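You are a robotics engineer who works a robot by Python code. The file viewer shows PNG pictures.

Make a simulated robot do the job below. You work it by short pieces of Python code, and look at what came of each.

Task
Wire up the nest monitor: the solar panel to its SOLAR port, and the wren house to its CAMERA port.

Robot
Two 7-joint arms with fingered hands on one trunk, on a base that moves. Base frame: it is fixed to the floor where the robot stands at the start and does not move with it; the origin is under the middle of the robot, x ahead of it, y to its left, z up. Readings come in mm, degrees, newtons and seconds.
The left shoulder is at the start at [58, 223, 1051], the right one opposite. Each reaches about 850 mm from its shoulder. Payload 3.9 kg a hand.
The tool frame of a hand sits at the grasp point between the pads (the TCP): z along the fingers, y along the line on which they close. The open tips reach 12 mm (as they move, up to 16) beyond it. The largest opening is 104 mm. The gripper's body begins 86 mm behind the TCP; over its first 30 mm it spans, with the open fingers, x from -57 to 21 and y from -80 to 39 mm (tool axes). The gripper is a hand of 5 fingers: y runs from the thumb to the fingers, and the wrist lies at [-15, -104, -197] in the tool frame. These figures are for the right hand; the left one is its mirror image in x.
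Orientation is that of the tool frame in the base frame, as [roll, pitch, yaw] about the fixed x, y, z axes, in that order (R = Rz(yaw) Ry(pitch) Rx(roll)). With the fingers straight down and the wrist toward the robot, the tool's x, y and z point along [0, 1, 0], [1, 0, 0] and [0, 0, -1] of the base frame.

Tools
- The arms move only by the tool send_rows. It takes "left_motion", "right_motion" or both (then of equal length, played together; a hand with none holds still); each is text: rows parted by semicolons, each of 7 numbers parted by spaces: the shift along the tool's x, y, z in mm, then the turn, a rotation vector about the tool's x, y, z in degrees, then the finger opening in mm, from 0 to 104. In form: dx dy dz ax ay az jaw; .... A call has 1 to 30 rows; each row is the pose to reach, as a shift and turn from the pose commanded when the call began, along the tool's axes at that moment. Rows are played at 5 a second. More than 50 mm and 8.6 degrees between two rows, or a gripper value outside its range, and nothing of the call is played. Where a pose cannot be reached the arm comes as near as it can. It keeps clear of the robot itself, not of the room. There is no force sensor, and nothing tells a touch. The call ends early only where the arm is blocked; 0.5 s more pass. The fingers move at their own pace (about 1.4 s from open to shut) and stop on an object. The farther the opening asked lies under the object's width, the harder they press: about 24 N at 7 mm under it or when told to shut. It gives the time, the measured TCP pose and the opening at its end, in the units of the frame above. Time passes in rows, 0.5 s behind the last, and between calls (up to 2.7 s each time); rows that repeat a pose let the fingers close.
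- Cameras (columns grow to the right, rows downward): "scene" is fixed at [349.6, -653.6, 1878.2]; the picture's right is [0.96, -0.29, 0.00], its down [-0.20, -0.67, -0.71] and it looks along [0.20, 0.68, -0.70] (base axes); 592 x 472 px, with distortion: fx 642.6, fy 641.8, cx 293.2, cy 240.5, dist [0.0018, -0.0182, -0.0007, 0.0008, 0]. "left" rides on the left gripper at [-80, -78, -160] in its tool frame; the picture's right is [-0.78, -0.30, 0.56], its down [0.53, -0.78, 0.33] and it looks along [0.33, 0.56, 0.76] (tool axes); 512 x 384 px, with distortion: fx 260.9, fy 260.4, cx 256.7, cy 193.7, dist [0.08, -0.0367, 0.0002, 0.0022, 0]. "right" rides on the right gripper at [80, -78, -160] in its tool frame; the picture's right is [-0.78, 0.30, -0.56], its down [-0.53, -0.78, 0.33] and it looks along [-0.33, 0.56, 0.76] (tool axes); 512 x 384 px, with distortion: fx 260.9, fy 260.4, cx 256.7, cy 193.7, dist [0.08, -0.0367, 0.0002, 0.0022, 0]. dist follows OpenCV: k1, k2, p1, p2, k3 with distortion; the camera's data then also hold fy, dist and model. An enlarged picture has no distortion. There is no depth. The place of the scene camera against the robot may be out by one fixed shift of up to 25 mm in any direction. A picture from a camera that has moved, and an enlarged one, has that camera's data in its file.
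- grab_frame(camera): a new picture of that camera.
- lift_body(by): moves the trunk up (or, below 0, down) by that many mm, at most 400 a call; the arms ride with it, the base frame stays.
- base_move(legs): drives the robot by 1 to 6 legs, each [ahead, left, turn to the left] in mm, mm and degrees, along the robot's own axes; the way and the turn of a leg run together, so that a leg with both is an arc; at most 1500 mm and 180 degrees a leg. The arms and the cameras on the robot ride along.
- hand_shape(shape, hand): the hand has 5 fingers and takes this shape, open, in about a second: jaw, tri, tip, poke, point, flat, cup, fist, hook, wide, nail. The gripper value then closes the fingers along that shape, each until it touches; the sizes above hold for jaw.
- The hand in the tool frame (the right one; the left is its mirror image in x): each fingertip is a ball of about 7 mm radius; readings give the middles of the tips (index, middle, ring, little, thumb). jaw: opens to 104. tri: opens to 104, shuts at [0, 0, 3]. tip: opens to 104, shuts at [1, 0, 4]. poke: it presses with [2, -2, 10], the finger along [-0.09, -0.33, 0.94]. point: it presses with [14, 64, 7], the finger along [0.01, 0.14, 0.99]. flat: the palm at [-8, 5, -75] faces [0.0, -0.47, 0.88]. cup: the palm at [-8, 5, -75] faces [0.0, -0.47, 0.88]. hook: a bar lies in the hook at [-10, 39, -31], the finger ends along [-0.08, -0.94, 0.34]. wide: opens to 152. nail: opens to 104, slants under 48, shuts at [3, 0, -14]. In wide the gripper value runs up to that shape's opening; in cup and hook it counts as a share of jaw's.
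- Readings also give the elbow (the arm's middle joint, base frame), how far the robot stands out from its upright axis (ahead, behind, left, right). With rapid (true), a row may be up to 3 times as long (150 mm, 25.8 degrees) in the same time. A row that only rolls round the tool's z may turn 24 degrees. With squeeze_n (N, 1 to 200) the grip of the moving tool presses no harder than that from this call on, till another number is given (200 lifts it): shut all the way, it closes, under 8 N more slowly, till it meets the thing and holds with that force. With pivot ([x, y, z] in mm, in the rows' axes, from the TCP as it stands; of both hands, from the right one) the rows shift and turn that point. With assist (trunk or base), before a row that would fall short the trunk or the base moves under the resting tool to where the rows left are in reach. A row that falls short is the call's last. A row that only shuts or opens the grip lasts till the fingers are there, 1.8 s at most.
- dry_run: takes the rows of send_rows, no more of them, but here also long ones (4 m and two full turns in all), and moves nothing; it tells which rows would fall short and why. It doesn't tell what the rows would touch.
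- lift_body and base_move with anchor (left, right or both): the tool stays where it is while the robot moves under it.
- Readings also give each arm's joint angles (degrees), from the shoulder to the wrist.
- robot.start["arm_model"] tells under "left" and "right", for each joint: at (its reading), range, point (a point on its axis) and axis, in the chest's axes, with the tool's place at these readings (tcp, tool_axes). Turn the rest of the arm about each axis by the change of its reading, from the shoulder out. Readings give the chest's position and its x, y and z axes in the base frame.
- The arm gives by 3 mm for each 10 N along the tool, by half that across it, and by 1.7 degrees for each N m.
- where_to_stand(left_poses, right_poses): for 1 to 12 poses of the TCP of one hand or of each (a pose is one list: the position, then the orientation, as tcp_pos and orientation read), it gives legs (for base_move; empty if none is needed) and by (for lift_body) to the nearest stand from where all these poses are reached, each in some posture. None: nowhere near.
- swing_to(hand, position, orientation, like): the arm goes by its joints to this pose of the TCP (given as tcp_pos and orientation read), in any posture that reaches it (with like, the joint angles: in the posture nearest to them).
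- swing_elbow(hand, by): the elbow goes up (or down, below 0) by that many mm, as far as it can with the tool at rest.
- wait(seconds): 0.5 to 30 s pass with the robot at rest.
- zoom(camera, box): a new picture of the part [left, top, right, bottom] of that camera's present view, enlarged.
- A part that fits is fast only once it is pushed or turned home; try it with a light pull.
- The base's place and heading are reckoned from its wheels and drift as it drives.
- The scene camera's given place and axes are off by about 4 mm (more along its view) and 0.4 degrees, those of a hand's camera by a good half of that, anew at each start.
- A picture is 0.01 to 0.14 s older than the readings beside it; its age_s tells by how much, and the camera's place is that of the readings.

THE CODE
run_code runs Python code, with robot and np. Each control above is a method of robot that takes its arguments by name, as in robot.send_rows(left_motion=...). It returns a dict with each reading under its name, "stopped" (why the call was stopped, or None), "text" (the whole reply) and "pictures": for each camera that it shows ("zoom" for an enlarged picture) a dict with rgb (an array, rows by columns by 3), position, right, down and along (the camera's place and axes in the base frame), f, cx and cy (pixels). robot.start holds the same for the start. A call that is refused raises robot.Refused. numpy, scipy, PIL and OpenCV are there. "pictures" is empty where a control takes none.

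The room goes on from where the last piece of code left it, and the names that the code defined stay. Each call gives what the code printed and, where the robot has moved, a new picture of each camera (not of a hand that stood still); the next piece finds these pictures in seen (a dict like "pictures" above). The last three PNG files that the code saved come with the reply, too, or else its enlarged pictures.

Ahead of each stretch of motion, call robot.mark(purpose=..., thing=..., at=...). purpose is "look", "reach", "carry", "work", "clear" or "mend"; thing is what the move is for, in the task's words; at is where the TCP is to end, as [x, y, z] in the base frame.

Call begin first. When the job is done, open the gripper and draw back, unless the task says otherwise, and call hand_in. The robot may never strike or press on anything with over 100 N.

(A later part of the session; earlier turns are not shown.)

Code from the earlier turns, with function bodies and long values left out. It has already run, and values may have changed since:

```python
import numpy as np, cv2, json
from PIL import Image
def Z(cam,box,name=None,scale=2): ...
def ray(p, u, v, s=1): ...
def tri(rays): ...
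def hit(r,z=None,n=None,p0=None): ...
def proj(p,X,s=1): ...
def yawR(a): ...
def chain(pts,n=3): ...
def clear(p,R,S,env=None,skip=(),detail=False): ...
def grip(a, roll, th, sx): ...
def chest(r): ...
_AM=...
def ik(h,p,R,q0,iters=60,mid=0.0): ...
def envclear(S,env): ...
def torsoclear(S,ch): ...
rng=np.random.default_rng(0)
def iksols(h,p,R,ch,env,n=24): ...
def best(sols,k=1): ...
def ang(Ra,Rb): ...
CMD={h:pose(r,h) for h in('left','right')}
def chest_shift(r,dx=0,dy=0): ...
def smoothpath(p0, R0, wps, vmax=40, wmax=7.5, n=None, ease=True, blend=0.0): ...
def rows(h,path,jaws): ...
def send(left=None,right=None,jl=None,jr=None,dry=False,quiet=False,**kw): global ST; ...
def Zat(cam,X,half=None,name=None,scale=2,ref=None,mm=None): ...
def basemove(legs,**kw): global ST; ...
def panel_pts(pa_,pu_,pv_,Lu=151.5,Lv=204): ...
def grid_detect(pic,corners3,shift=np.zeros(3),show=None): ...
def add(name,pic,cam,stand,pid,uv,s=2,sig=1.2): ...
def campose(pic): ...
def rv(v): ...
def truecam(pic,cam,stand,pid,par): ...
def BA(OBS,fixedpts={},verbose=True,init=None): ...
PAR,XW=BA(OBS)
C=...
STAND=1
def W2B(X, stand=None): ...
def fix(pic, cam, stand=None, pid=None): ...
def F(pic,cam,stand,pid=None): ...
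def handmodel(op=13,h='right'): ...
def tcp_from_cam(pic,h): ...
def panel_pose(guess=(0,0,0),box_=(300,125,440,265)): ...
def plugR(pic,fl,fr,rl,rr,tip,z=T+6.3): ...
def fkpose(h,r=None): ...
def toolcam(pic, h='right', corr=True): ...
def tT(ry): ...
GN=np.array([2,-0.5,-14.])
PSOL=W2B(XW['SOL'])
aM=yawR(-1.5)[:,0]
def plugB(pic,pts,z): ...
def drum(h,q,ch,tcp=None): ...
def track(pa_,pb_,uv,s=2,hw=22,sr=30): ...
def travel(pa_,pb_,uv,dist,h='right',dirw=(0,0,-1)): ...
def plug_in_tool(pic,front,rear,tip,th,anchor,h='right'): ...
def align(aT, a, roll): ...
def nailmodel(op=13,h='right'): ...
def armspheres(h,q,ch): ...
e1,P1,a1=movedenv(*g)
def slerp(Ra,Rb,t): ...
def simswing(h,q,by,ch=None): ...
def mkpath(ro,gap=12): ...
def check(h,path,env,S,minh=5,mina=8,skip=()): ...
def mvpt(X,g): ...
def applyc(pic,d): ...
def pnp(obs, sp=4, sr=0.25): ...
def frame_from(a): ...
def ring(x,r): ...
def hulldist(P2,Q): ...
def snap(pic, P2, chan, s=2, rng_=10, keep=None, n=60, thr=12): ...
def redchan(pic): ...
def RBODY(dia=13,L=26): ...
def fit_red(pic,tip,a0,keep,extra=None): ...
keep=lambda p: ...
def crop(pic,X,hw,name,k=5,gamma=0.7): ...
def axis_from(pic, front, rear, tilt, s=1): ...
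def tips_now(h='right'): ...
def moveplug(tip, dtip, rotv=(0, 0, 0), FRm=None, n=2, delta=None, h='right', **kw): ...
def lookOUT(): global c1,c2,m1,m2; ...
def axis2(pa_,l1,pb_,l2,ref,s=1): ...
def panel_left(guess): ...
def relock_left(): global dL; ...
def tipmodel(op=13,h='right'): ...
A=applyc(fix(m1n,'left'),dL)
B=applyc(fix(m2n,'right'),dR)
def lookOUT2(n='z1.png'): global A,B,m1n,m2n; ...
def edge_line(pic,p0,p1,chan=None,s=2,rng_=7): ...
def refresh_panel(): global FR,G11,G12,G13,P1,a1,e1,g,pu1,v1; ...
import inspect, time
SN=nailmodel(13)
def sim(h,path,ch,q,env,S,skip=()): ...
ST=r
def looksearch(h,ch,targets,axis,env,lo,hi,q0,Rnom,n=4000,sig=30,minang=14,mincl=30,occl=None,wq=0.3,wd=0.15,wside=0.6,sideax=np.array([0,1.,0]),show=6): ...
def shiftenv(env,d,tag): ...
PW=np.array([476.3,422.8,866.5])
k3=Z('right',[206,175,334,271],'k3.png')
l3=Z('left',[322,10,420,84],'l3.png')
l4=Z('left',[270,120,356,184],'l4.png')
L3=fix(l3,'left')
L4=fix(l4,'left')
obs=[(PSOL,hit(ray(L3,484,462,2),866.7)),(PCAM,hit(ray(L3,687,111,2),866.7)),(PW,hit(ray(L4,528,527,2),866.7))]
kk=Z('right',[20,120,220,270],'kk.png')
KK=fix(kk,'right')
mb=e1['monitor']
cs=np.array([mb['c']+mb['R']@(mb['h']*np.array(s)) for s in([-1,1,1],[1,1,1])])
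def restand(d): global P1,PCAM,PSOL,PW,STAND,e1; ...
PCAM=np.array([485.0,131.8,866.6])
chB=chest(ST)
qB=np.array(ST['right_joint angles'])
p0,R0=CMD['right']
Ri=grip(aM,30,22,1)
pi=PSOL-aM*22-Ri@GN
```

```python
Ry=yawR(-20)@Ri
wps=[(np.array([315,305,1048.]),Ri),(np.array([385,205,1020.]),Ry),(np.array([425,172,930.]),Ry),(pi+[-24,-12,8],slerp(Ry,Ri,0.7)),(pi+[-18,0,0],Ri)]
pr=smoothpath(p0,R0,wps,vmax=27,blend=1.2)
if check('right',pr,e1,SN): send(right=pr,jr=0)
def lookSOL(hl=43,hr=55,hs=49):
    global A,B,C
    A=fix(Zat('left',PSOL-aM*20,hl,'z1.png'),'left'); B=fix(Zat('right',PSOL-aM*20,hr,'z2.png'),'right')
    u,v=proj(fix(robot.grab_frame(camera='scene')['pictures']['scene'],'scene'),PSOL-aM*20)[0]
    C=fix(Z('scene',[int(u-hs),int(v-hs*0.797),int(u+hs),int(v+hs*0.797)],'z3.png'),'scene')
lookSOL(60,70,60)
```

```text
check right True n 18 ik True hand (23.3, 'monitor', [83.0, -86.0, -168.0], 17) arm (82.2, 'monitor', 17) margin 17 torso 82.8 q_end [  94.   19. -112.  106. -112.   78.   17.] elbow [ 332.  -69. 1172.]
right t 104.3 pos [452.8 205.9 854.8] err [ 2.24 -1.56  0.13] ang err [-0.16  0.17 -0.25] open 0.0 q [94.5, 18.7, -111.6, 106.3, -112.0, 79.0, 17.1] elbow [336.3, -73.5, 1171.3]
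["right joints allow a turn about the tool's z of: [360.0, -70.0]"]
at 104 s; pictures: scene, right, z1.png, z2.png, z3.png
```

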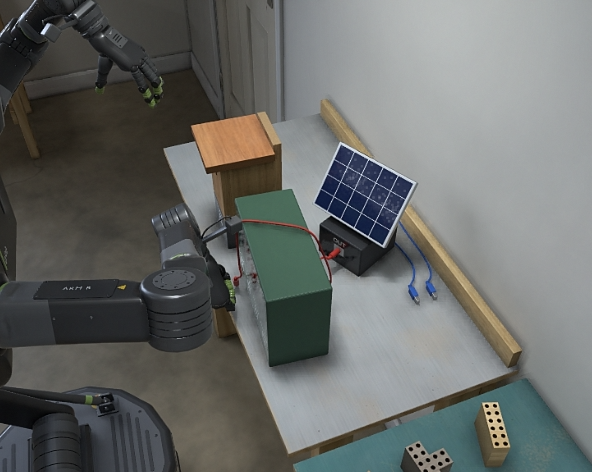

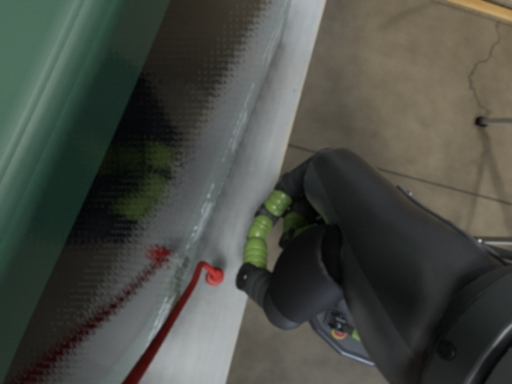

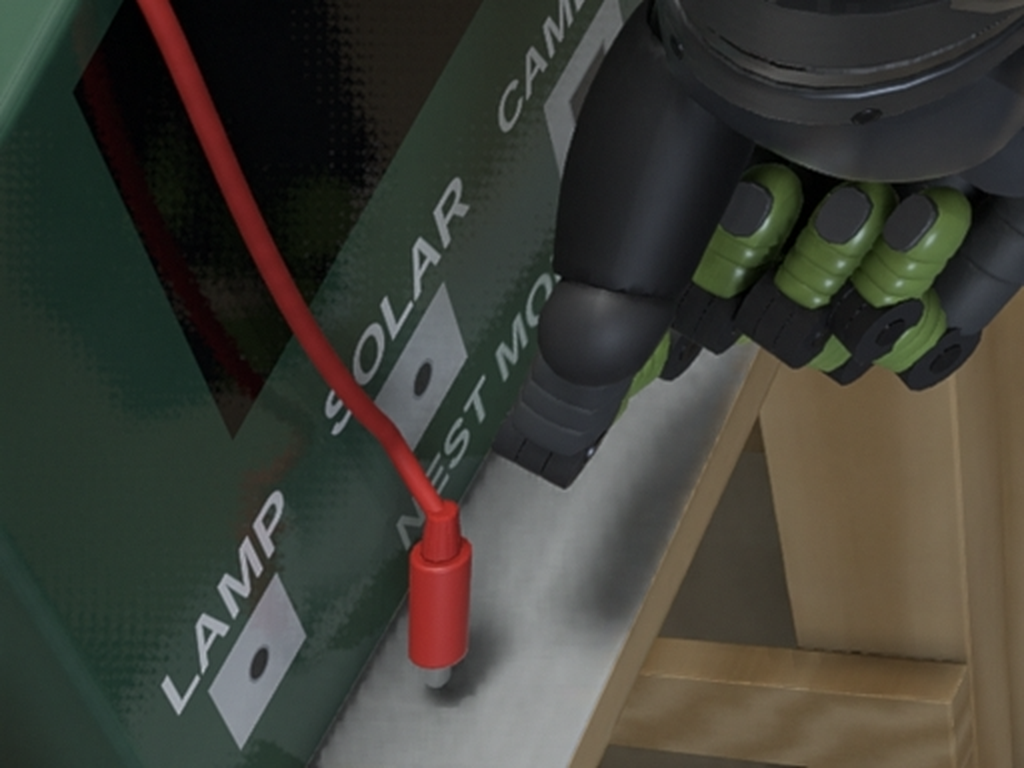

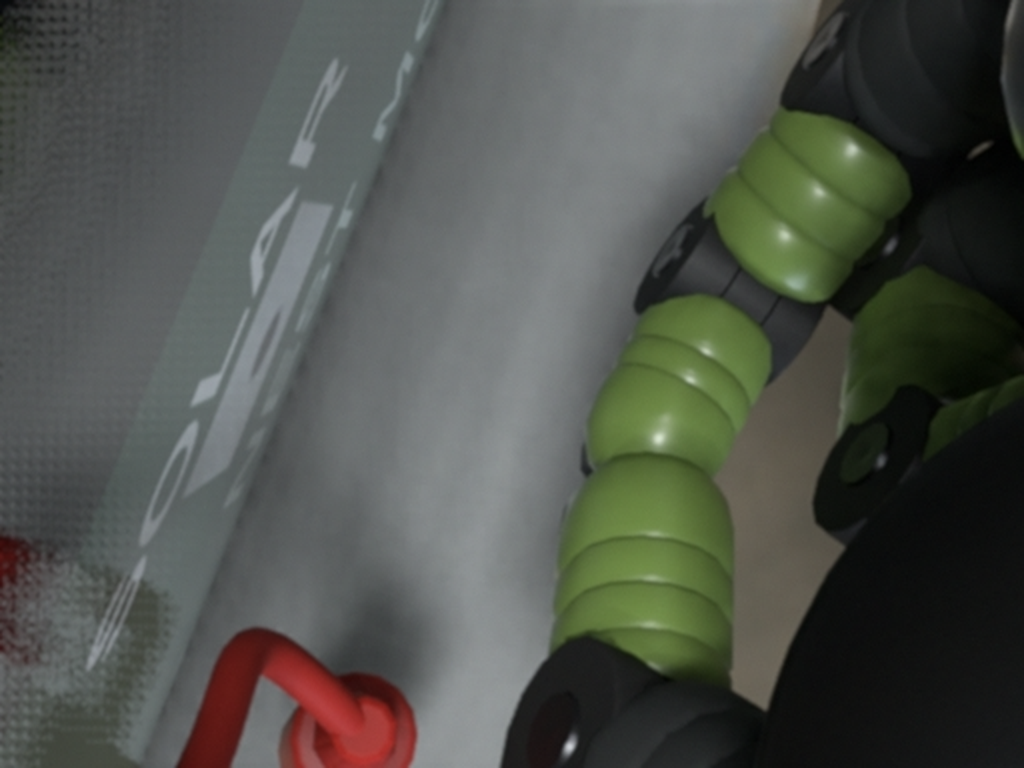

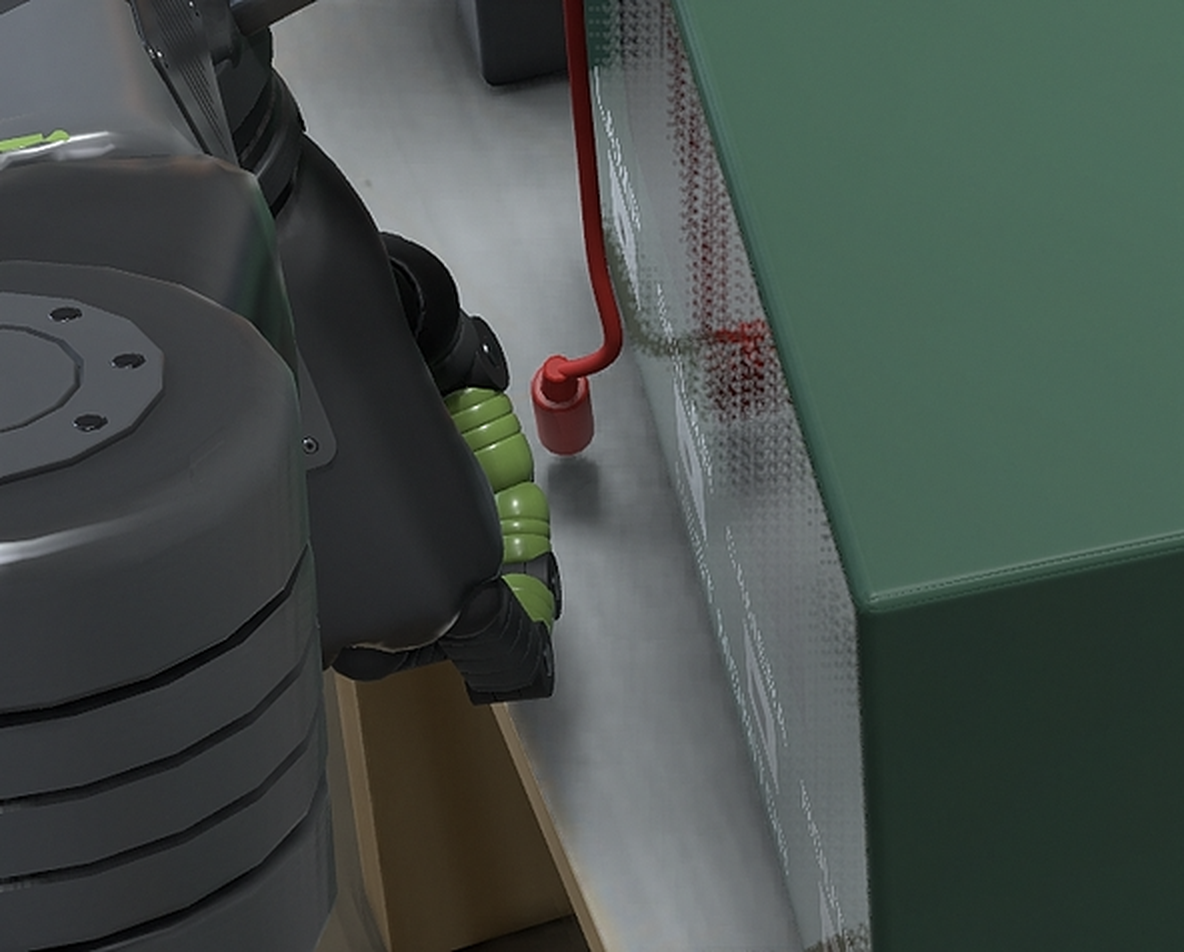

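```python
A0,B0,C0_=A,B,C
print('hole', proj(A,PSOL,2),proj(B,PSOL,2),proj(C,PSOL,2))
print(tri([ray(A,422,378,2),ray(B,258,333,2),ray(C,692,466,2)]))
Xr,_=tri([ray(A,441,553,2),ray(B,348,735,2),ray(C,561,402,2)]); print('rear',Xr,_)
A=fix(Zat('left',Xr,43,'z1.png'),'left'); B=fix(Zat('right',Xr+[5,-5,0],50,'z2.png'),'right')
so=Z('scene',[290,215,388,293],'z3.png')
```

```text
hole [[423.49 378.06]] [[315.51 301.34]] [[689.18 460.7 ]]
(array([488.76, 202.11, 865.65]), [2.3, 3.9, 2.1])
rear [467.99 235.56 857.97] [2.2, 4.6, 3.2]
at 104 s; pictures: z1.png, z2.png, z3.png
```

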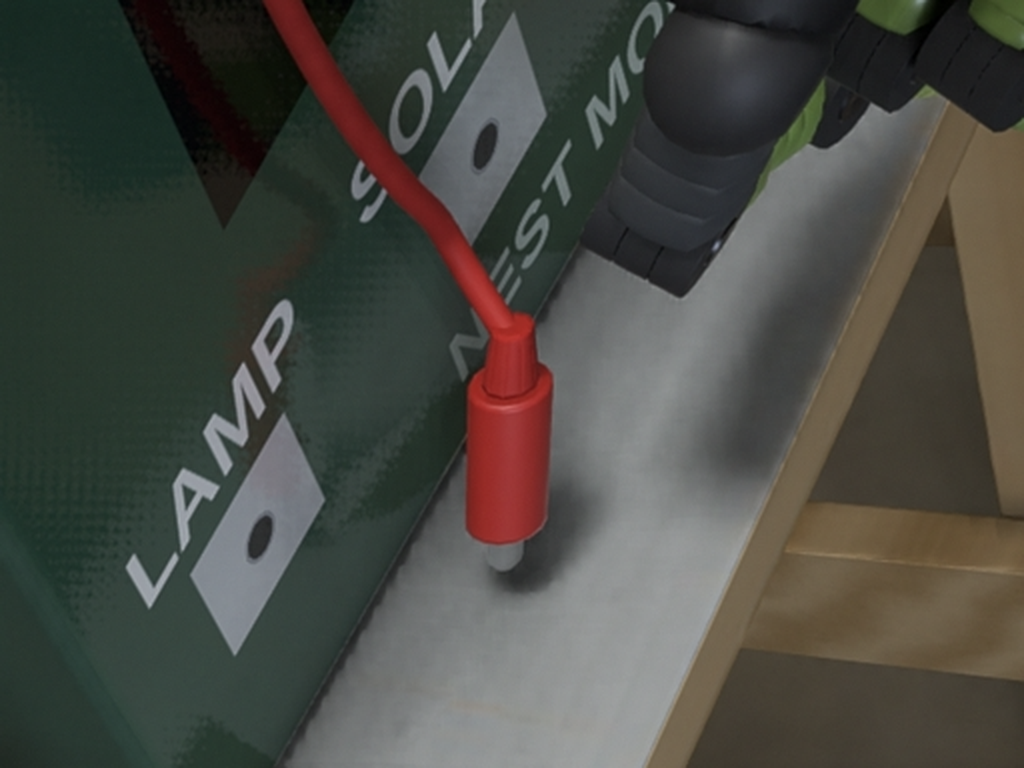

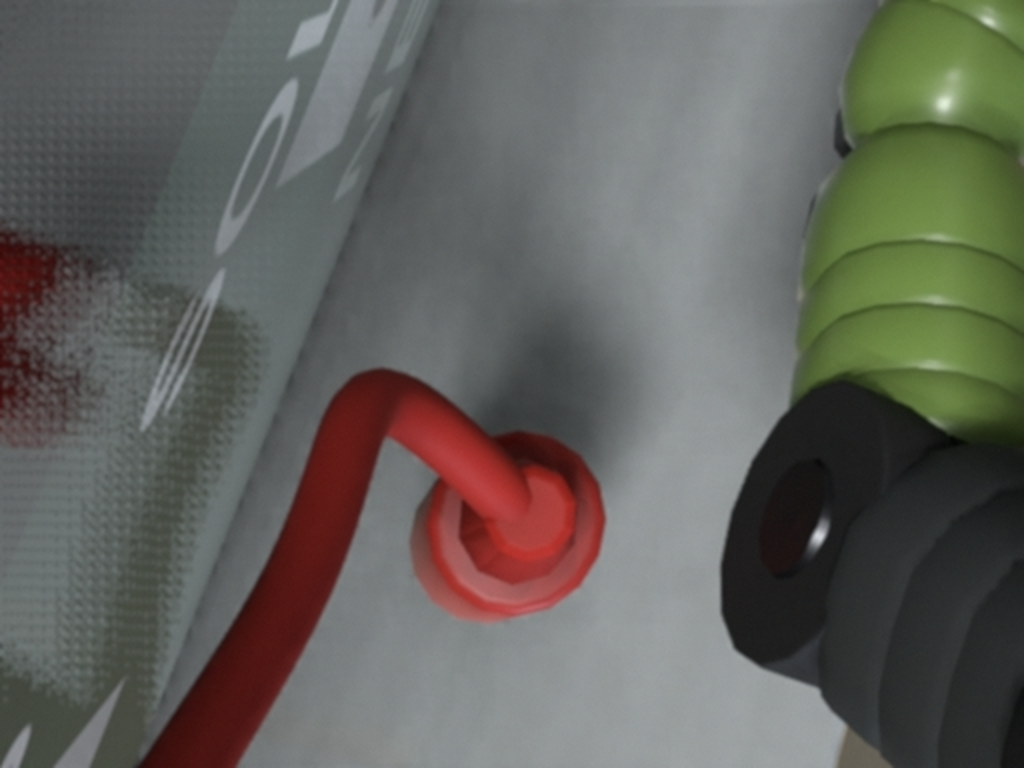

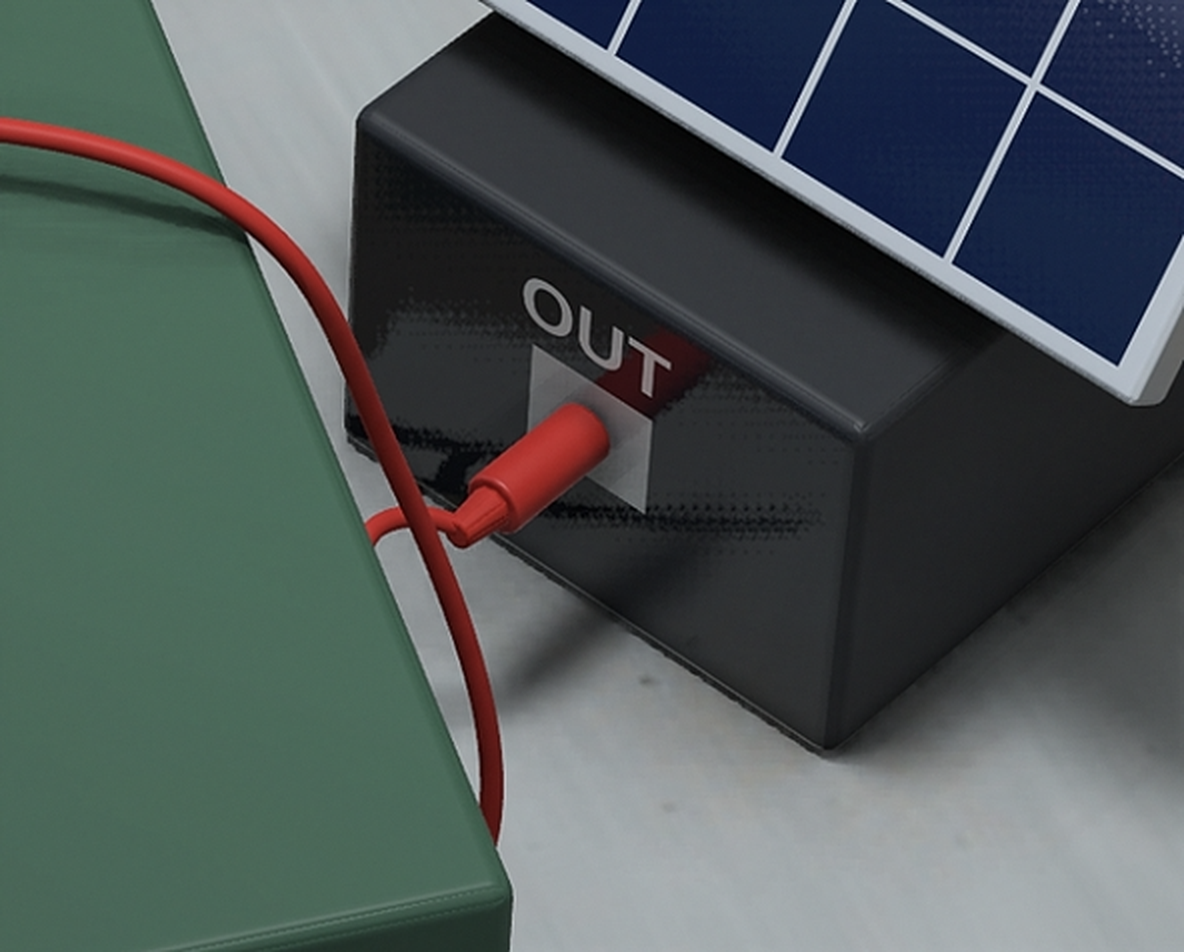

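```python
yM=np.cross([0,0,1.],aM); ez=np.array([0,0,1.])
pl_=[hit(ray(A0,*u,2),n=aM,p0=PSOL)-PSOL for u in((446,283),(468,357),(415,449))]+[hit(ray(A0,*u,2),n=aM,p0=PSOL)-PSOL for u in((277,573),(307,635),(242,750),(209,689),(260,663))]
print(np.array(pl_)@np.stack([aM,yM,ez],1))
def plate(P,w=14,h=11.5): return dict(tr=P-yM*w+ez*h,tl=P+yM*w+ez*h,br=P-yM*w-ez*h,bl=P+yM*w-ez*h,c=P)
PL=plate(PSOL)
print({k:proj(B0,v,2)[0].round() .tolist() for k,v in PL.items()})
print(tcp_from_cam(robot.grab_frame(camera='right')['pictures']['right'],'right')[0],CMD['right'][0])
dR=pnp([(B0,PL[k],np.array(u),2,2.) for k,u in dict(tr=(302,203),tl=(185,496),br=(333,205),bl=(228,466),c=(258,335)).items()],sp=5,sr=0.3)
u,v=proj(C0_,PSOL,2)[0]
Cz=crop(C0_,PSOL+[-8,15,0],70,'z3.png',k=7,gamma=1); print(proj(Cz,np.array(list(PL.values()))))
Bw=fix(Z('right',[0,0,512,384],'z2.png'),'right')
im=np.array(Image.open('z2.png'))
mb=e1['monitor']
for s0,s1_ in (([-1,-1,1],[-1,1,1]),([-1,-1,-1],[-1,1,-1])):
    Xs=np.array([mb['c']+mb['R']@(mb['h']*(np.array(s0)*(1-t)+np.array(s1_)*t)) for t in np.linspace(0,1,200)])
    Xs=Xs[(Xs-Bw['position'])@Bw['along']>5]
    for u in proj(Bw,Xs,2): cv2.circle(im,(int(u[0]),int(u[1])),1,(255,255,0),-1)
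Image.fromarray(im).save('z2.png')
```

```text
[[  0.   -13.96  11.21]
 [ -0.   -13.61 -11.93]
 [  0.     8.65 -11.77]
 [ -0.    54.48  12.61]
 [  0.    54.29 -11.12]
 [ -0.    82.39 -11.39]
 [ -0.    82.27  13.32]
 [ -0.    68.19   0.38]]
{'tr': [358.0, 158.0], 'tl': [239.0, 454.0], 'br': [382.0, 168.0], 'bl': [277.0, 429.0], 'c': [316.0, 301.0]}
[452.99 208.44 854.86] [450.56 207.46 854.67]
corr [-3.32 -5.29  1.68 -0.05  0.09  0.07] res [-0.1 -1.2 -1.  -0.5 -0.7 -0.  -0.3 -0.8  2.2  2.6]
[[724.63 574.55]
 [624.94 231.18]
 [743.93 826.83]
 [645.16 484.03]
 [684.37 528.68]]
at 104 s; pictures: z3.png, z2.png
```

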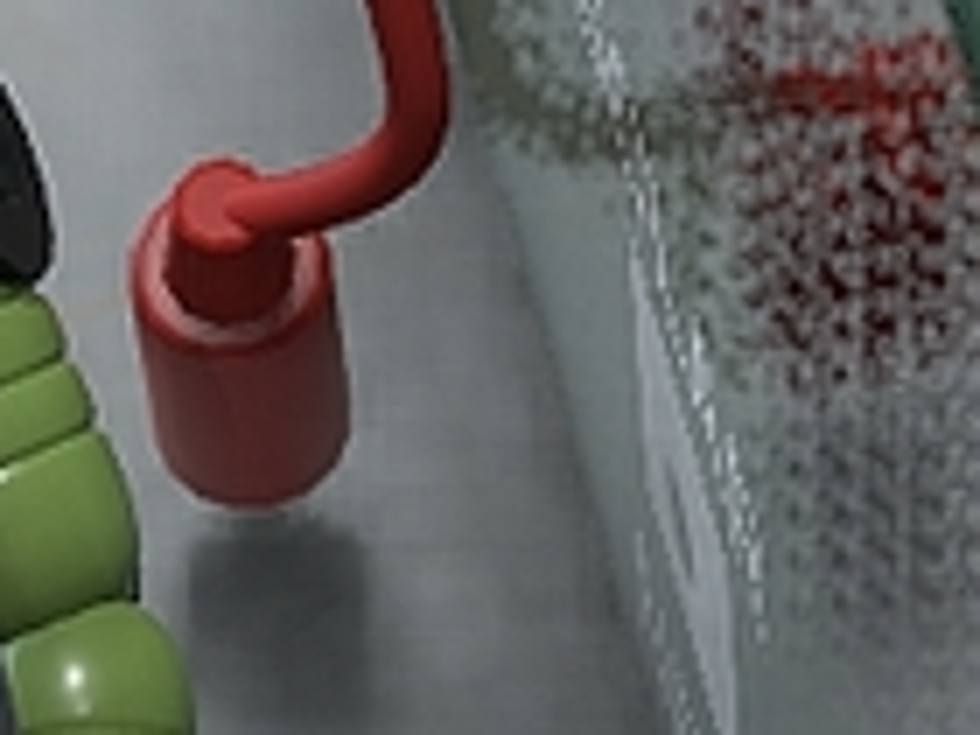

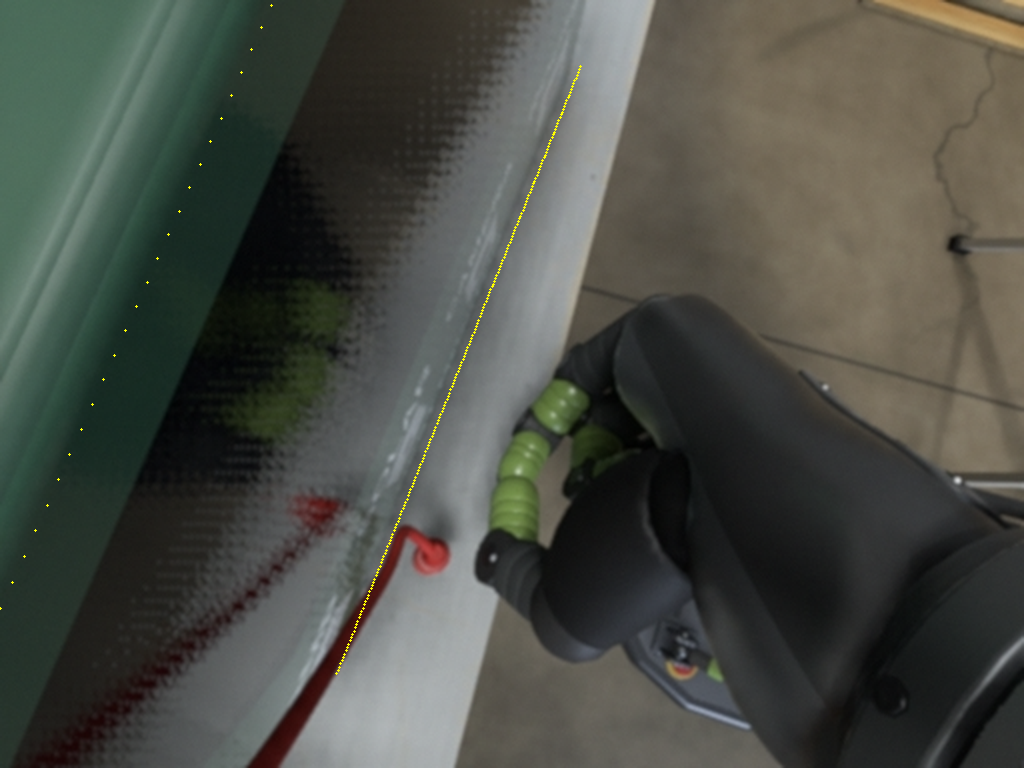

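```python
Bc=applyc(B,dR)
Xr,e_=tri([ray(A,510,385,2),ray(Bc,516,522,2),ray(Cz,234,272)]);print(Xr,e_)
Xf,e_=tri([ray(A,507,519,2),ray(Bc,489,544,2),ray(Cz,253,428)]);print(Xf,e_)
aP=(Xf-Xr)/np.linalg.norm(Xf-Xr); print(aP,np.linalg.norm(Xf-Xr),Xf+aP*9)
def trimodel(op=13,h='right'):
    S=tipmodel(op); t=(op-13)/90
    keep=np.array([not(-13<s[0]<-8 and s[2]>-80 and s[3]<=11.1) for s in S]); S=S[keep]
    M=(1-t)*np.array([(-9,30,-78,11),(-10,35,-34,10),(-10,25,-9,8),(-9,11,4,7)])+t*np.array([(-9,30,-78,11),(-10,45,-36,10),(-10,53,-13,8),(-10,58,3,7)])
    I=(1-t)*np.array([(9,28,-78,12),(8,33,-34,10),(8,24,-9,8),(8,11,4,7)])+t*np.array([(9,28,-78,12),(8,43,-38,10),(8,52,-13,8),(8,58,3,7)])
    S=np.vstack([S,chain(M),chain(I)])
    if h=='left': S[:,0]*=-1
    return S
def gripv(a,w,th,sx):
    # like grip, with the pinch axis (tool y) as near to w as it can be
    a=np.array(a,float);a/=np.linalg.norm(a); y=np.array(w,float); y-=(y@a)*a; y/=np.linalg.norm(y)
    t=np.radians(th); n=np.cross(y,a)   # tool x when a = tool z
    z=np.sin(t)*a-sx*np.cos(t)*n; return np.stack([np.cross(y,z),y,z],1)
ST3=trimodel(13); G3=np.array([0,0,3.5]); chB=chest(ST); qB=np.array(ST['right_joint angles'])
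pinch=Xf-aP*16
for yw in (-30,-15,0,15,30):
    for th in (45,54,60,68,75):
        R=gripv(aP,yawR(yw)@np.array([0,-1.,0]),th,-1); p=pinch-R@G3
        q,ok=ik('right',chB[1].T@(p-chB[0]),chB[1].T@R,qB)
        print(yw,th,R[:,2],(R.T@aP).round(2),clear(p,R,trimodel(30),e1)[:2],clear(p,R,trimodel(30),{'m':e1['monitor']}),ok,q.round())
```

```text
[466.46 234.32 860.15] [0.3, 0.5, 0.3]
[468.03 242.9  836.15] [0.3, 0.6, 0.4]
[ 0.06  0.34 -0.94] 25.54090784457096 [468.59 245.92 827.69]
-30 45 [ 0.65 -0.11 -0.75] [-0.71  0.    0.71] (4.2, 'monitor') (4.2, 'm', [0.0, -21.0, 3.0]) True [  89.   -6. -112.   79. -104.  103.   48.]
-30 54 [ 0.56 -0.02 -0.83] [-0.59  0.    0.81] (-0.2, 'roof') (4.2, 'm', [0.0, -21.0, 3.0]) True [  90.   -3. -110.   80. -100.   99.   40.]
-30 60 [ 0.48  0.04 -0.87] [-0.5   0.    0.87] (-6.2, 'roof') (4.1, 'm', [0.0, -21.0, 3.0]) True [  91.   -1. -108.   80.  -97.   97.   35.]
-30 68 [ 0.38  0.13 -0.92] [-0.37  0.    0.93] (-2.1, 'roof') (4.1, 'm', [0.0, -21.0, 3.0]) True [  92.    2. -107.   79.  -92.   95.   27.]
-30 75 [ 0.28  0.2  -0.94] [-0.26  0.    0.97] (2.4, 'monitor') (2.4, 'm', [36.0, -76.0, -159.0]) True [  92.    3. -107.   76.  -88.   93.   19.]
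-15 45 [ 0.73  0.05 -0.69] [-0.71  0.    0.71] (9.7, 'monitor') (9.7, 'm', [0.0, -21.0, 3.0]) True [  91.   -3. -116.   91. -115.   99.   46.]
-15 54 [ 0.62  0.12 -0.78] [-0.59  0.    0.81] (9.6, 'monitor') (9.6, 'm', [0.0, -21.0, 3.0]) True [  92.    0. -113.   91. -110.   95.   37.]
-15 60 [ 0.54  0.16 -0.83] [-0.5   0.    0.87] (9.5, 'monitor') (9.5, 'm', [0.0, -21.0, 3.0]) True [  93.    2. -112.   91. -107.   93.   31.]
-15 68 [ 0.42  0.21 -0.88] [-0.37  0.    0.93] (9.4, 'monitor') (9.4, 'm', [0.0, -21.0, 3.0]) True [  93.    4. -110.   88. -101.   91.   22.]
-15 75 [ 0.31  0.26 -0.92] [-0.26  0.    0.97] (9.4, 'monitor') (9.4, 'm', [0.0, -21.0, 3.0]) True [  94.    5. -109.   85.  -96.   89.   13.]
0 45 [ 0.75  0.24 -0.62] [-0.71  0.    0.71] (7.9, 'monitor') (7.9, 'm', [8.0, 20.0, 4.0]) True [  92.    1. -120.  102. -128.   96.   44.]
0 54 [ 0.64  0.27 -0.72] [-0.59  0.    0.81] (7.1, 'monitor') (7.1, 'm', [8.0, 20.0, 4.0]) True [  94.    3. -118.  101. -122.   91.   34.]
0 60 [ 0.55  0.29 -0.78] [-0.5   0.    0.87] (6.6, 'monitor') (6.6, 'm', [8.0, 20.0, 4.0]) True [  94.    5. -116.  100. -118.   89.   27.]
0 68 [ 0.43  0.31 -0.85] [-0.37  0.    0.93] (6.1, 'monitor') (6.1, 'm', [8.0, 20.0, 4.0]) True [  95.    7. -114.   97. -111.   87.   17.]
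0 75 [ 0.32  0.32 -0.89] [-0.26  0.    0.97] (5.8, 'monitor') (5.8, 'm', [8.0, 20.0, 4.0]) True [  95.    8. -112.   94. -105.   85.    7.]
15 45 [ 0.72  0.42 -0.56] [-0.71  0.    0.71] (2.9, 'monitor') (2.9, 'm', [8.0, 20.0, 4.0]) True [  92.    5. -126.  110. -144.   91.   40.]
15 54 [ 0.61  0.42 -0.67] [-0.59  0.    0.81] (2.1, 'monitor') (2.1, 'm', [8.0, 20.0, 4.0]) True [  95.    7. -123.  109. -136.   86.   30.]
15 60 [ 0.53  0.42 -0.74] [-0.5   0.    0.87] (1.6, 'monitor') (1.6, 'm', [8.0, 20.0, 4.0]) True [  96.    9. -121.  108. -131.   84.   22.]
15 68 [ 0.41  0.41 -0.81] [-0.37  0.    0.93] (1.2, 'monitor') (1.2, 'm', [8.0, 20.0, 4.0]) True [  96.   10. -118.  105. -123.   82.   11.]
15 75 [ 0.31  0.39 -0.87] [-0.26  0.    0.97] (0.9, 'monitor') (0.9, 'm', [8.0, 20.0, 4.0]) True [  97.   10. -116.  101. -116.   81.    2.]
30 45 [ 0.64  0.58 -0.5 ] [-0.71  0.    0.71] (-1.2, 'monitor') (-1.2, 'm', [8.0, 20.0, 4.0]) True [  92.   11. -131.  115. -161.   86.   35.]
30 54 [ 0.55  0.56 -0.63] [-0.59  0.    0.81] (-1.9, 'monitor') (-1.9, 'm', [8.0, 20.0, 4.0]) True [  95.   13. -127.  115. -152.   81.   24.]
30 60 [ 0.47  0.53 -0.7 ] [-0.5   0.    0.87] (-2.3, 'monitor') (-2.3, 'm', [8.0, 20.0, 4.0]) True [  96.   13. -125.  113. -145.   78.   17.]
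30 68 [ 0.37  0.49 -0.79] [-0.37  0.    0.93] (-4.1, 'monitor') (-4.1, 'm', [8.0, 29.0, -10.0]) True [  97.   14. -122.  111. -135.   76.    6.]
30 75 [ 0.28  0.45 -0.85] [-0.26  0.    0.97] (-5.6, 'monitor') (-5.6, 'm', [8.0, 29.0, -10.0]) True [  98.   13. -120.  108. -127.   75.   -4.]
at 104 s; pictures: none, as the robot has not moved
```

```python
def chest_dz(ch,dz):
    return ch[0]+[0,0,dz],ch[1]
for th in (54,62,70):
  Rg=gripv(aP,yawR(-12)@np.array([0,-1.,0]),th,-1); pg=pinch-Rg@G3
  q1,_=ik('right',chB[1].T@(pg-chB[0]),chB[1].T@Rg,qB)
  for roll in (30,45,60,75,90,110):
    Ri=grip(aM,roll,th,-1); pi=PSOL-aM*16.5-Ri@G3
    pr=smoothpath(pg,Rg,[(pg+[-45,0,0],Rg),(np.array([395,215,860.]),slerp(Rg,Ri,0.5)),(pi-aM*50,Ri),(pi,Ri)],blend=1)
    q2,d=sim('right',pr,chB,q1,e1,ST3); print(th,roll,round(ang(Rg,Ri)),d)
```

```text
54 30 180 {'ok': False, 'hand': (4.3, 'monitor', 27), 'arm': (72.3, 'roof', 0), 'm': 0, 'torso': 22.2, 'q': [123.0, -21.0, -147.0, 126.0, -164.0, 83.0, -68.0], 'elb': [285.0, 148.0, 1305.0]}
54 45 169 {'ok': False, 'hand': (4.3, 'monitor', 26), 'arm': (72.0, 'roof', 0), 'm': 0, 'torso': 5.6, 'q': [121.0, -23.0, -147.0, 127.0, -164.0, 97.0, -52.0], 'elb': [286.0, 157.0, 1294.0]}
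54 60 158 {'ok': False, 'hand': (4.3, 'monitor', 24), 'arm': (72.4, 'roof', 0), 'm': 0, 'torso': 22.2, 'q': [114.0, -23.0, -147.0, 128.0, -164.0, 115.0, -39.0], 'elb': [300.0, 157.0, 1260.0]}
54 75 148 {'ok': False, 'hand': (4.3, 'monitor', 23), 'arm': (72.0, 'roof', 0), 'm': 0, 'torso': 30.6, 'q': [114.0, -23.0, -147.0, 122.0, -164.0, 115.0, -27.0], 'elb': [301.0, 157.0, 1256.0]}
54 90 137 {'ok': False, 'hand': (4.3, 'monitor', 21), 'arm': (72.5, 'roof', 0), 'm': 0, 'torso': 32.9, 'q': [110.0, -23.0, -147.0, 114.0, -164.0, 115.0, -16.0], 'elb': [306.0, 157.0, 1240.0]}
54 110 124 {'ok': False, 'hand': (4.3, 'monitor', 20), 'arm': (71.8, 'roof', 0), 'm': 0, 'torso': 37.1, 'q': [100.0, -17.0, -147.0, 99.0, -164.0, 115.0, 3.0], 'elb': [327.0, 127.0, 1190.0]}
62 30 180 {'ok': False, 'hand': (5.4, 'monitor', 27), 'arm': (55.9, 'roof', 0), 'm': 0, 'torso': 16.7, 'q': [120.0, -22.0, -147.0, 125.0, -164.0, 91.0, -71.0], 'elb': [292.0, 150.0, 1290.0]}
62 45 169 {'ok': False, 'hand': (5.4, 'monitor', 26), 'arm': (55.5, 'roof', 0), 'm': 0, 'torso': 14.2, 'q': [117.0, -23.0, -147.0, 126.0, -164.0, 103.0, -57.0], 'elb': [295.0, 157.0, 1275.0]}
62 60 158 {'ok': False, 'hand': (5.4, 'monitor', 24), 'arm': (55.9, 'roof', 0), 'm': 0, 'torso': 31.1, 'q': [112.0, -23.0, -147.0, 124.0, -164.0, 115.0, -44.0], 'elb': [303.0, 157.0, 1251.0]}
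62 75 148 {'ok': False, 'hand': (5.4, 'monitor', 23), 'arm': (55.6, 'roof', 0), 'm': 0, 'torso': 32.4, 'q': [111.0, -23.0, -147.0, 118.0, -164.0, 115.0, -32.0], 'elb': [305.0, 157.0, 1242.0]}
62 90 137 {'ok': False, 'hand': (5.4, 'monitor', 21), 'arm': (56.0, 'roof', 0), 'm': 0, 'torso': 34.7, 'q': [106.0, -23.0, -147.0, 109.0, -164.0, 115.0, -20.0], 'elb': [311.0, 157.0, 1220.0]}
62 110 124 {'ok': False, 'hand': (5.4, 'monitor', 20), 'arm': (55.4, 'roof', 0), 'm': 0, 'torso': 39.0, 'q': [97.0, -16.0, -147.0, 95.0, -164.0, 115.0, 0.0], 'elb': [330.0, 120.0, 1171.0]}
70 30 180 {'ok': False, 'hand': (6.5, 'monitor', 27), 'arm': (42.3, 'roof', 0), 'm': 0, 'torso': 10.5, 'q': [116.0, -22.0, -147.0, 124.0, -164.0, 98.0, -75.0], 'elb': [299.0, 151.0, 1272.0]}
70 45 169 {'ok': False, 'hand': (6.5, 'monitor', 26), 'arm': (42.0, 'roof', 0), 'm': 0, 'torso': 25.1, 'q': [111.0, -23.0, -147.0, 124.0, -164.0, 115.0, -60.0], 'elb': [306.0, 157.0, 1242.0]}
70 60 158 {'ok': False, 'hand': (6.5, 'monitor', 24), 'arm': (42.3, 'roof', 0), 'm': 0, 'torso': 34.4, 'q': [110.0, -23.0, -147.0, 119.0, -164.0, 115.0, -48.0], 'elb': [306.0, 157.0, 1239.0]}
70 75 148 {'ok': False, 'hand': (6.5, 'monitor', 23), 'arm': (42.0, 'roof', 0), 'm': 0, 'torso': 36.2, 'q': [107.0, -23.0, -147.0, 112.0, -164.0, 115.0, -36.0], 'elb': [309.0, 157.0, 1225.0]}
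70 90 137 {'ok': False, 'hand': (6.5, 'monitor', 21), 'arm': (42.4, 'roof', 0), 'm': 0, 'torso': 38.5, 'q': [103.0, -17.0, -147.0, 105.0, -164.0, 115.0, -22.0], 'elb': [325.0, 128.0, 1203.0]}
70 110 124 {'ok': False, 'hand': (6.5, 'monitor', 20), 'arm': (41.9, 'roof', 0), 'm': 0, 'torso': 42.5, 'q': [93.0, -15.0, -147.0, 90.0, -164.0, 115.0, -3.0], 'elb': [331.0, 115.0, 1151.0]}
at 104 s; pictures: none, as the robot has not moved
```

```python
t0=time.time()
def gripaz(a,az,th,sx):
    # fingers come in heading az (deg, world yaw of their horizontal direction)
    n=yawR(az)[:,0]; n=n-(n@a)*a; n/=np.linalg.norm(n); t=np.radians(th)
    z=np.sin(t)*a+np.cos(t)*n; x=sx*(np.cos(t)*a-np.sin(t)*n); return np.stack([x,np.cross(z,x),z],1)
S30=trimodel(28); GR=[]
for sx in (1,-1):
  for th in (20,30,40,50,60,70):
    row=[]
    for az in (-45,-30,-15,0,15,30,45,60):
        R=gripaz(aP,az,th,sx); p=pinch-R@G3; c=clear(p,R,S30,e1); row.append('%5.0f%s'%(c[0],c[1][0]))
        if c[0]>3: GR.append((sx,th,az,p,R))
    print(sx,th,*row)
for sx in (1,-1):
  for th in (20,30,40,50,60,70):
    row=[]
    for roll in range(-120,181,30):
        R=grip(aM,roll,th,sx); p=PSOL-aM*16.5-R@G3; c=clear(p,R,trimodel(22),e1); s=''
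        if c[0]>3:
            b=best(iksols('right',p,R,chB,e1,n=12))
            s='m%d/e%d/t%d'%(b[0]['marg'],b[0]['env'][0],b[0]['torso']) if b else 'noik'
            row.append('%d:%.0f %s|'%(roll,c[0],s))
    print('ins',sx,th,*row)
print(time.time()-t0)
```

```text
1 20    -0m     3m     7m    12m     9m     4m     0m   -20m
1 30    -1m     2m     6m    10m     9m     4m     0m   -27m
1 40    -2m     1m     5m     9m     9m     4m     0m   -40m
1 50    -5m    -1m     1m     5m     9m     4m   -10m   -53m
1 60   -10m   -10m    -8m    -5m    -1m     3m   -31m   -66m
1 70   -17m   -18m   -17m   -14m   -10m   -23m   -53m   -66m
-1 20     1m     6m     8t     6t    -1t    -8t   -13t   -19t
-1 30     1m     6m    10t    10t     5t    -1t    -8t   -17t
-1 40    -4r     6m    10m     9m     4m     1m    -5t    -9t
-1 50   -28r     5m    10m     8m     4m    -0m    -4m   -10m
-1 60   -26r    -1r    10m     7m     3m    -1m    -6m   -11m
-1 70    -8m     3r    10m     6m     2m    -3m    -8m   -14m
ins 1 20
ins 1 30
ins 1 40 -60:4 m0/e45/t-27| -30:4 m0/e89/t88| 0:4 m14/e76/t108| 30:4 m4/e110/t147| 60:4 m25/e108/t174|
ins 1 50 -90:5 m4/e75/t-3| -60:5 m5/e67/t-29| -30:5 m1/e101/t-19| 0:5 m2/e106/t124| 30:5 m22/e128/t147| 60:5 m9/e131/t153|
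ins 1 60 -120:5 m17/e111/t67| -90:6 m5/e95/t32| -60:6 m1/e87/t13| -30:6 m0/e103/t7| 0:6 m2/e121/t114| 30:6 m14/e141/t1| 60:6 m12/e135/t136| 180:4 m54/e112/t134|
ins 1 70 -120:7 m10/e120/t109| -90:7 m22/e111/t28| -60:7 m7/e102/t28| -30:7 m2/e106/t24| 0:7 m13/e132/t-2| 30:7 m0/e154/t76| 60:7 m18/e161/t89| 90:3 m23/e161/t85| 180:7 m46/e124/t128|
ins -1 20
ins -1 30
ins -1 40
ins -1 50 -60:4 m25/e91/t148| -30:4 m28/e113/t162| 0:4 m24/e112/t118| 30:4 m31/e112/t180| 60:4 m45/e85/t130| 90:4 m50/e83/t135|
ins -1 60 -60:5 m30/e120/t152| -30:5 m25/e134/t133| 0:5 m23/e134/t106| 30:5 m30/e127/t95| 60:5 m44/e102/t111| 90:5 m43/e101/t92| 120:3 m22/e110/t100|
ins -1 70 -60:6 m30/e120/t135| -30:6 m23/e139/t134| 0:6 m24/e151/t71| 30:6 m32/e129/t115| 60:6 m45/e116/t133| 90:6 m36/e115/t120| 120:6 m20/e116/t87|
8.523831844329834
at 104 s; pictures: none, as the robot has not moved
```

```python
t0=time.time(); RG=_AM['right']['rg']
def margin(q,h='right'): rg=_AM[h]['rg']; return float(np.min(np.minimum(q-rg[:,0],rg[:,1]-q)))
def simq(h,path,ch,q,env):
    wm=margin(q,h);wa=1e9;wt=1e9
    for i,(p,R) in enumerate(path):
        q,ok=ik(h,ch[1].T@(p-ch[0]),ch[1].T@R,q,25)
        if not ok: return None
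        wm=min(wm,margin(q,h))
        if i%2==0 or i==len(path)-1:
            A_=armspheres(h,q,ch)[0]; wa=min(wa,envclear(A_,env)[0]); wt=min(wt,torsoclear(A_[2:],ch))
    return q,wm,wa,wt
def uniq(sols,d=25):
    out=[]
    for s in sorted(sols,key=lambda s:-s['marg']):
        if s['marg']>6 and s['env'][0]>15 and s['torso']>10 and all(np.abs(s['q']-o['q']).max()>d for o in out): out.append(s)
    return out
RES=[]
for sx,th,az,pg,Rg in GR:
    if az not in(-15,0,15) or th<40: continue
    sols=uniq(iksols('right',pg,Rg,chB,e1,n=14))[:5]
    for roll in ((30,60,90,120,-30,0) if sx<0 else (0,30,60,180,-120)):
        Ri=grip(aM,roll,th,sx); pi=PSOL-aM*16.5-Ri@G3
        if clear(pi,Ri,trimodel(22),e1)[0]<-1: continue
        pr=smoothpath(pg,Rg,[(pg+[-45,0,0],Rg),(np.array([395,215,860.]),slerp(Rg,Ri,0.5)),(pi-aM*50,Ri),(pi,Ri)],blend=0,wmax=12,vmax=50,ease=False)
        for s in sols:
            o=simq('right',pr,chB,s['q'],e1)
            if o: RES.append((min(o[1],o[2]/2,o[3]/2),sx,th,az,roll,round(ang(Rg,Ri)),s['q'].round(),o[0].round(),round(o[1]),o[2],o[3],round(np.abs(s['q']-qB).max())))
RES.sort(key=lambda t:-t[0])
for r_ in RES[:25]: print(*r_)
print(qB,time.time()-t0)
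```

```text
23.153192057375193 1 40 15 30 161 [ 40.  42. -68. 108.  60.  -8. -66.] [  96.   15. -116.  110.   55.  -84. -142.] 23 103.0 128.9 172
21.579691320095648 1 50 15 30 161 [ 61.  44. -89. 106.  69.  -5. -56.] [ 100.    8. -125.  111.   52.  -85. -125.] 22 92.5 107.5 181
18.567396710704344 1 40 15 30 161 [  34.   40.  -60.  108. -111.   12.  101.] [  88.   18. -108.  110. -130.   91.   33.] 19 103.0 129.0 84
16.71505235755272 1 40 15 60 140 [ 40.  42. -68. 108.  60.  -8. -66.] [  81.   36. -104.  119.   38.  -64. -139.] 17 108.8 126.5 172
16.319375273726152 -1 50 0 -30 145 [  92.    2. -118.  101.   56.  -94. -142.] [ 62.  27. -81. 115.  26. -77. -31.] 16 113.5 117.6 173
16.109809101816907 1 50 15 60 140 [ 61.  44. -89. 106.  69.  -5. -56.] [  86.   30. -113.  120.   30.  -70. -120.] 16 110.8 104.9 181
16.107247323984083 1 50 15 60 140 [ 28.  33. -44. 106.  75. -35. -84.] [  63.   33.  -87.  120.   24.  -80. -140.] 16 110.8 104.9 187
16.002084581308225 1 50 0 60 150 [ 45.  41. -71. 112.  23. -22. -12.] [ 101.   21. -130.  120.   32.  -62. -104.] 16 131.5 108.0 135
15.99762288722934 1 50 0 60 150 [ 15.  17. -28. 112.  48. -47. -68.] [  55.   33.  -79.  120.   21.  -83. -147.] 16 131.5 86.8 160
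15.859643004899425 -1 50 0 0 167 [  92.    2. -118.  101.   56.  -94. -142.] [ 46.  40. -67. 119.  23. -46. -25.] 16 112.2 121.0 173
15.544841653641043 1 40 15 60 140 [  34.   40.  -60.  108. -111.   12.  101.] [  74.   37.  -95.  119. -143.   68.   35.] 16 108.8 126.5 84
15.312107787077707 1 50 15 60 140 [ 13.   9. -15. 106.  64. -63. -97.] [  44.   30.  -67.  120.   17.  -86. -157.] 15 110.8 72.8 176
14.45781393185868 1 40 -15 60 160 [ 25.  29. -54. 116.  -4. -39.  -7.] [  95.   31. -120.  119.   38.  -56. -128.] 14 108.8 77.9 118
12.361895847242067 1 40 0 60 150 [  8.  15. -27. 113.  42. -38. -75.] [  55.   36.  -74.  119.   32.  -77. -160.] 12 108.8 61.1 154
12.171005102155718 1 50 15 -120 100 [ 69.  44. -99. 106. -40.  -2.  58.] [  28.    0.  -74.   52. -114. -101.   82.] 12 100.0 27.7 81
11.54141103106349 1 40 15 60 140 [  16.   26.  -34.  108. -108.   34.   82.] [  54.   35.  -73.  119. -148.   78.   20.] 12 108.8 117.5 78
10.15 1 40 -15 60 160 [  6.   8. -28. 116.  15. -42. -53.] [  61.   37.  -81.  119.   34.  -74. -155.] 14 108.8 20.3 127
10.025372866279099 1 40 0 60 150 [ 33.  38. -62. 113.   6. -22. -12.] [ 108.   22. -137.  119.   36.  -46. -110.] 10 108.8 112.6 118
9.895364048647593 1 50 0 30 172 [ 45.  41. -71. 112.  23. -22. -12.] [ 111.   -2. -137.  111.   60.  -72. -116.] 10 116.1 114.5 135
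9.542124776185986 -1 50 -15 30 178 [  87.    1. -109.   92. -118.  102.   39.] [  21.   39.  -45.  113. -136.   14.  134.] 10 83.1 130.1 23
9.439074096023916 1 40 0 60 150 [   5.    6.  -19.  113. -136.   45.   94.] [  47.   33.  -65.  119. -150.   81.   14.] 9 108.8 34.1 92
6.641175795913526 1 50 15 30 161 [ 28.  33. -44. 106.  75. -35. -84.] [  79.   17. -104.  111.   37. -102. -142.] 7 92.5 107.5 187
6.619331794979871 1 40 15 30 161 [  16.   26.  -34.  108. -108.   34.   82.] [  72.   21.  -91.  110. -142.  102.   21.] 7 103.0 117.7 78
5.809500354719333 1 40 0 30 172 [  8.  15. -27. 113.  42. -38. -75.] [  71.   21.  -90.  110.   37. -103. -160.] 6 110.3 61.2 154
5.107571463919157 -1 50 -15 -30 136 [  87.    1. -109.   92. -118.  102.   39.] [  59.   27.  -78.  115. -155.   78.  147.] 5 98.0 125.1 23
[  94.5   18.7 -111.6  106.3 -112.    79.    17.1] 6.944175720214844
at 104 s; pictures: none, as the robot has not moved
```

```python
t0=time.time(); RES=[]
for th,az in ((54,-12),(62,-10)):
  Rg=gripaz(aP,az,th,-1); pg=pinch-Rg@G3
  q1,_=ik('right',chB[1].T@(pg-chB[0]),chB[1].T@Rg,qB)
  for sw0 in (0,-60):
    q1s=simswing('right',q1,sw0,chB) if sw0 else q1
    for it in range(160):
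      roll=rng.choice([75,90,105]); Ri=grip(aM,roll,th,-1); pi=PSOL-aM*16.5-Ri@G3
      yw=rng.uniform(50,150); pt=rng.uniform(-10,70); rl=rng.normal(0,15)
      Rm=rv(np.array([rl,-pt,0]))@yawR(yw)@gripaz(np.array([0,0,-1.]),0,th,-1); pm=np.array([rng.uniform(385,420),rng.uniform(190,250),rng.uniform(850,880)])
      pr=smoothpath(pg,Rg,[(pg+[-35,0,5],Rg),(pm,Rm),(pi-aM*45,Ri),(pi,Ri)],blend=0,wmax=10,vmax=50,ease=False)
      o=simq('right',pr,chB,q1s,e1)
      if o: RES.append((min(o[1],o[2]/2,o[3]/2),th,sw0,roll,round(ang(Rg,Rm)+ang(Rm,Ri)),np.round([yw,pt,rl]),pm.round(),q1s.round(),o[0].round(),round(o[1]),o[2],o[3]))
RES.sort(key=lambda t:-t[0])
for r_ in RES[:14]: print(*r_)
print(len(RES),time.time()-t0)
Ri=grip(aM,90,58,-1); pi=PSOL-aM*16.5-Ri@G3
for s in uniq(iksols('right',pi,Ri,chB,e1,n=40)): print(s['q'].round(),s['marg'],s['env'],s['torso'],s['elbow'].round())
```

```text
0.0 54 -60 105 261 [142.  13.  -9.] [397. 216. 877.] [  81.    5. -101.   94. -125.  106.   30.] [   8.   10.  -33.   73. -163.  -63. -169.] 0 55.5 47.2
0.0 54 -60 105 209 [99. -3. -4.] [413. 210. 880.] [  81.    5. -101.   94. -125.  106.   30.] [   8.   10.  -33.   73. -164.  -63. -169.] 0 92.4 39.3
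0.0 54 -60 105 253 [129.   6. -21.] [418. 209. 864.] [  81.    5. -101.   94. -125.  106.   30.] [   8.   10.  -33.   73. -163.  -63. -169.] 0 50.9 54.5
3 26.58288335800171
[ 27.  30. -73.  83.  58.  66. -26.] 49.0 (98.6, 'table') 136.3 [ 146. -130.  902.]
[ 10.  21. -43.  83.  28.  52.  -9.] 43.5 (98.6, 'table') 95.6 [ 73. -84. 858.]
[  51.   30. -111.   83.  -96.  -87.  147.] 25.0 (98.5, 'table') 162.3 [ 234. -127.  966.]
[ -1.  -3.  -9.  83. -24.  51.  27.] 20.4 (98.5, 'table') 10.9 [ 16.  36. 837.]
[  26.   30.  -71.   83. -124.  -65.  155.] 16.7 (98.6, 'table') 134.0 [ 140. -129.  898.]
at 104 s; pictures: none, as the robot has not moved
```

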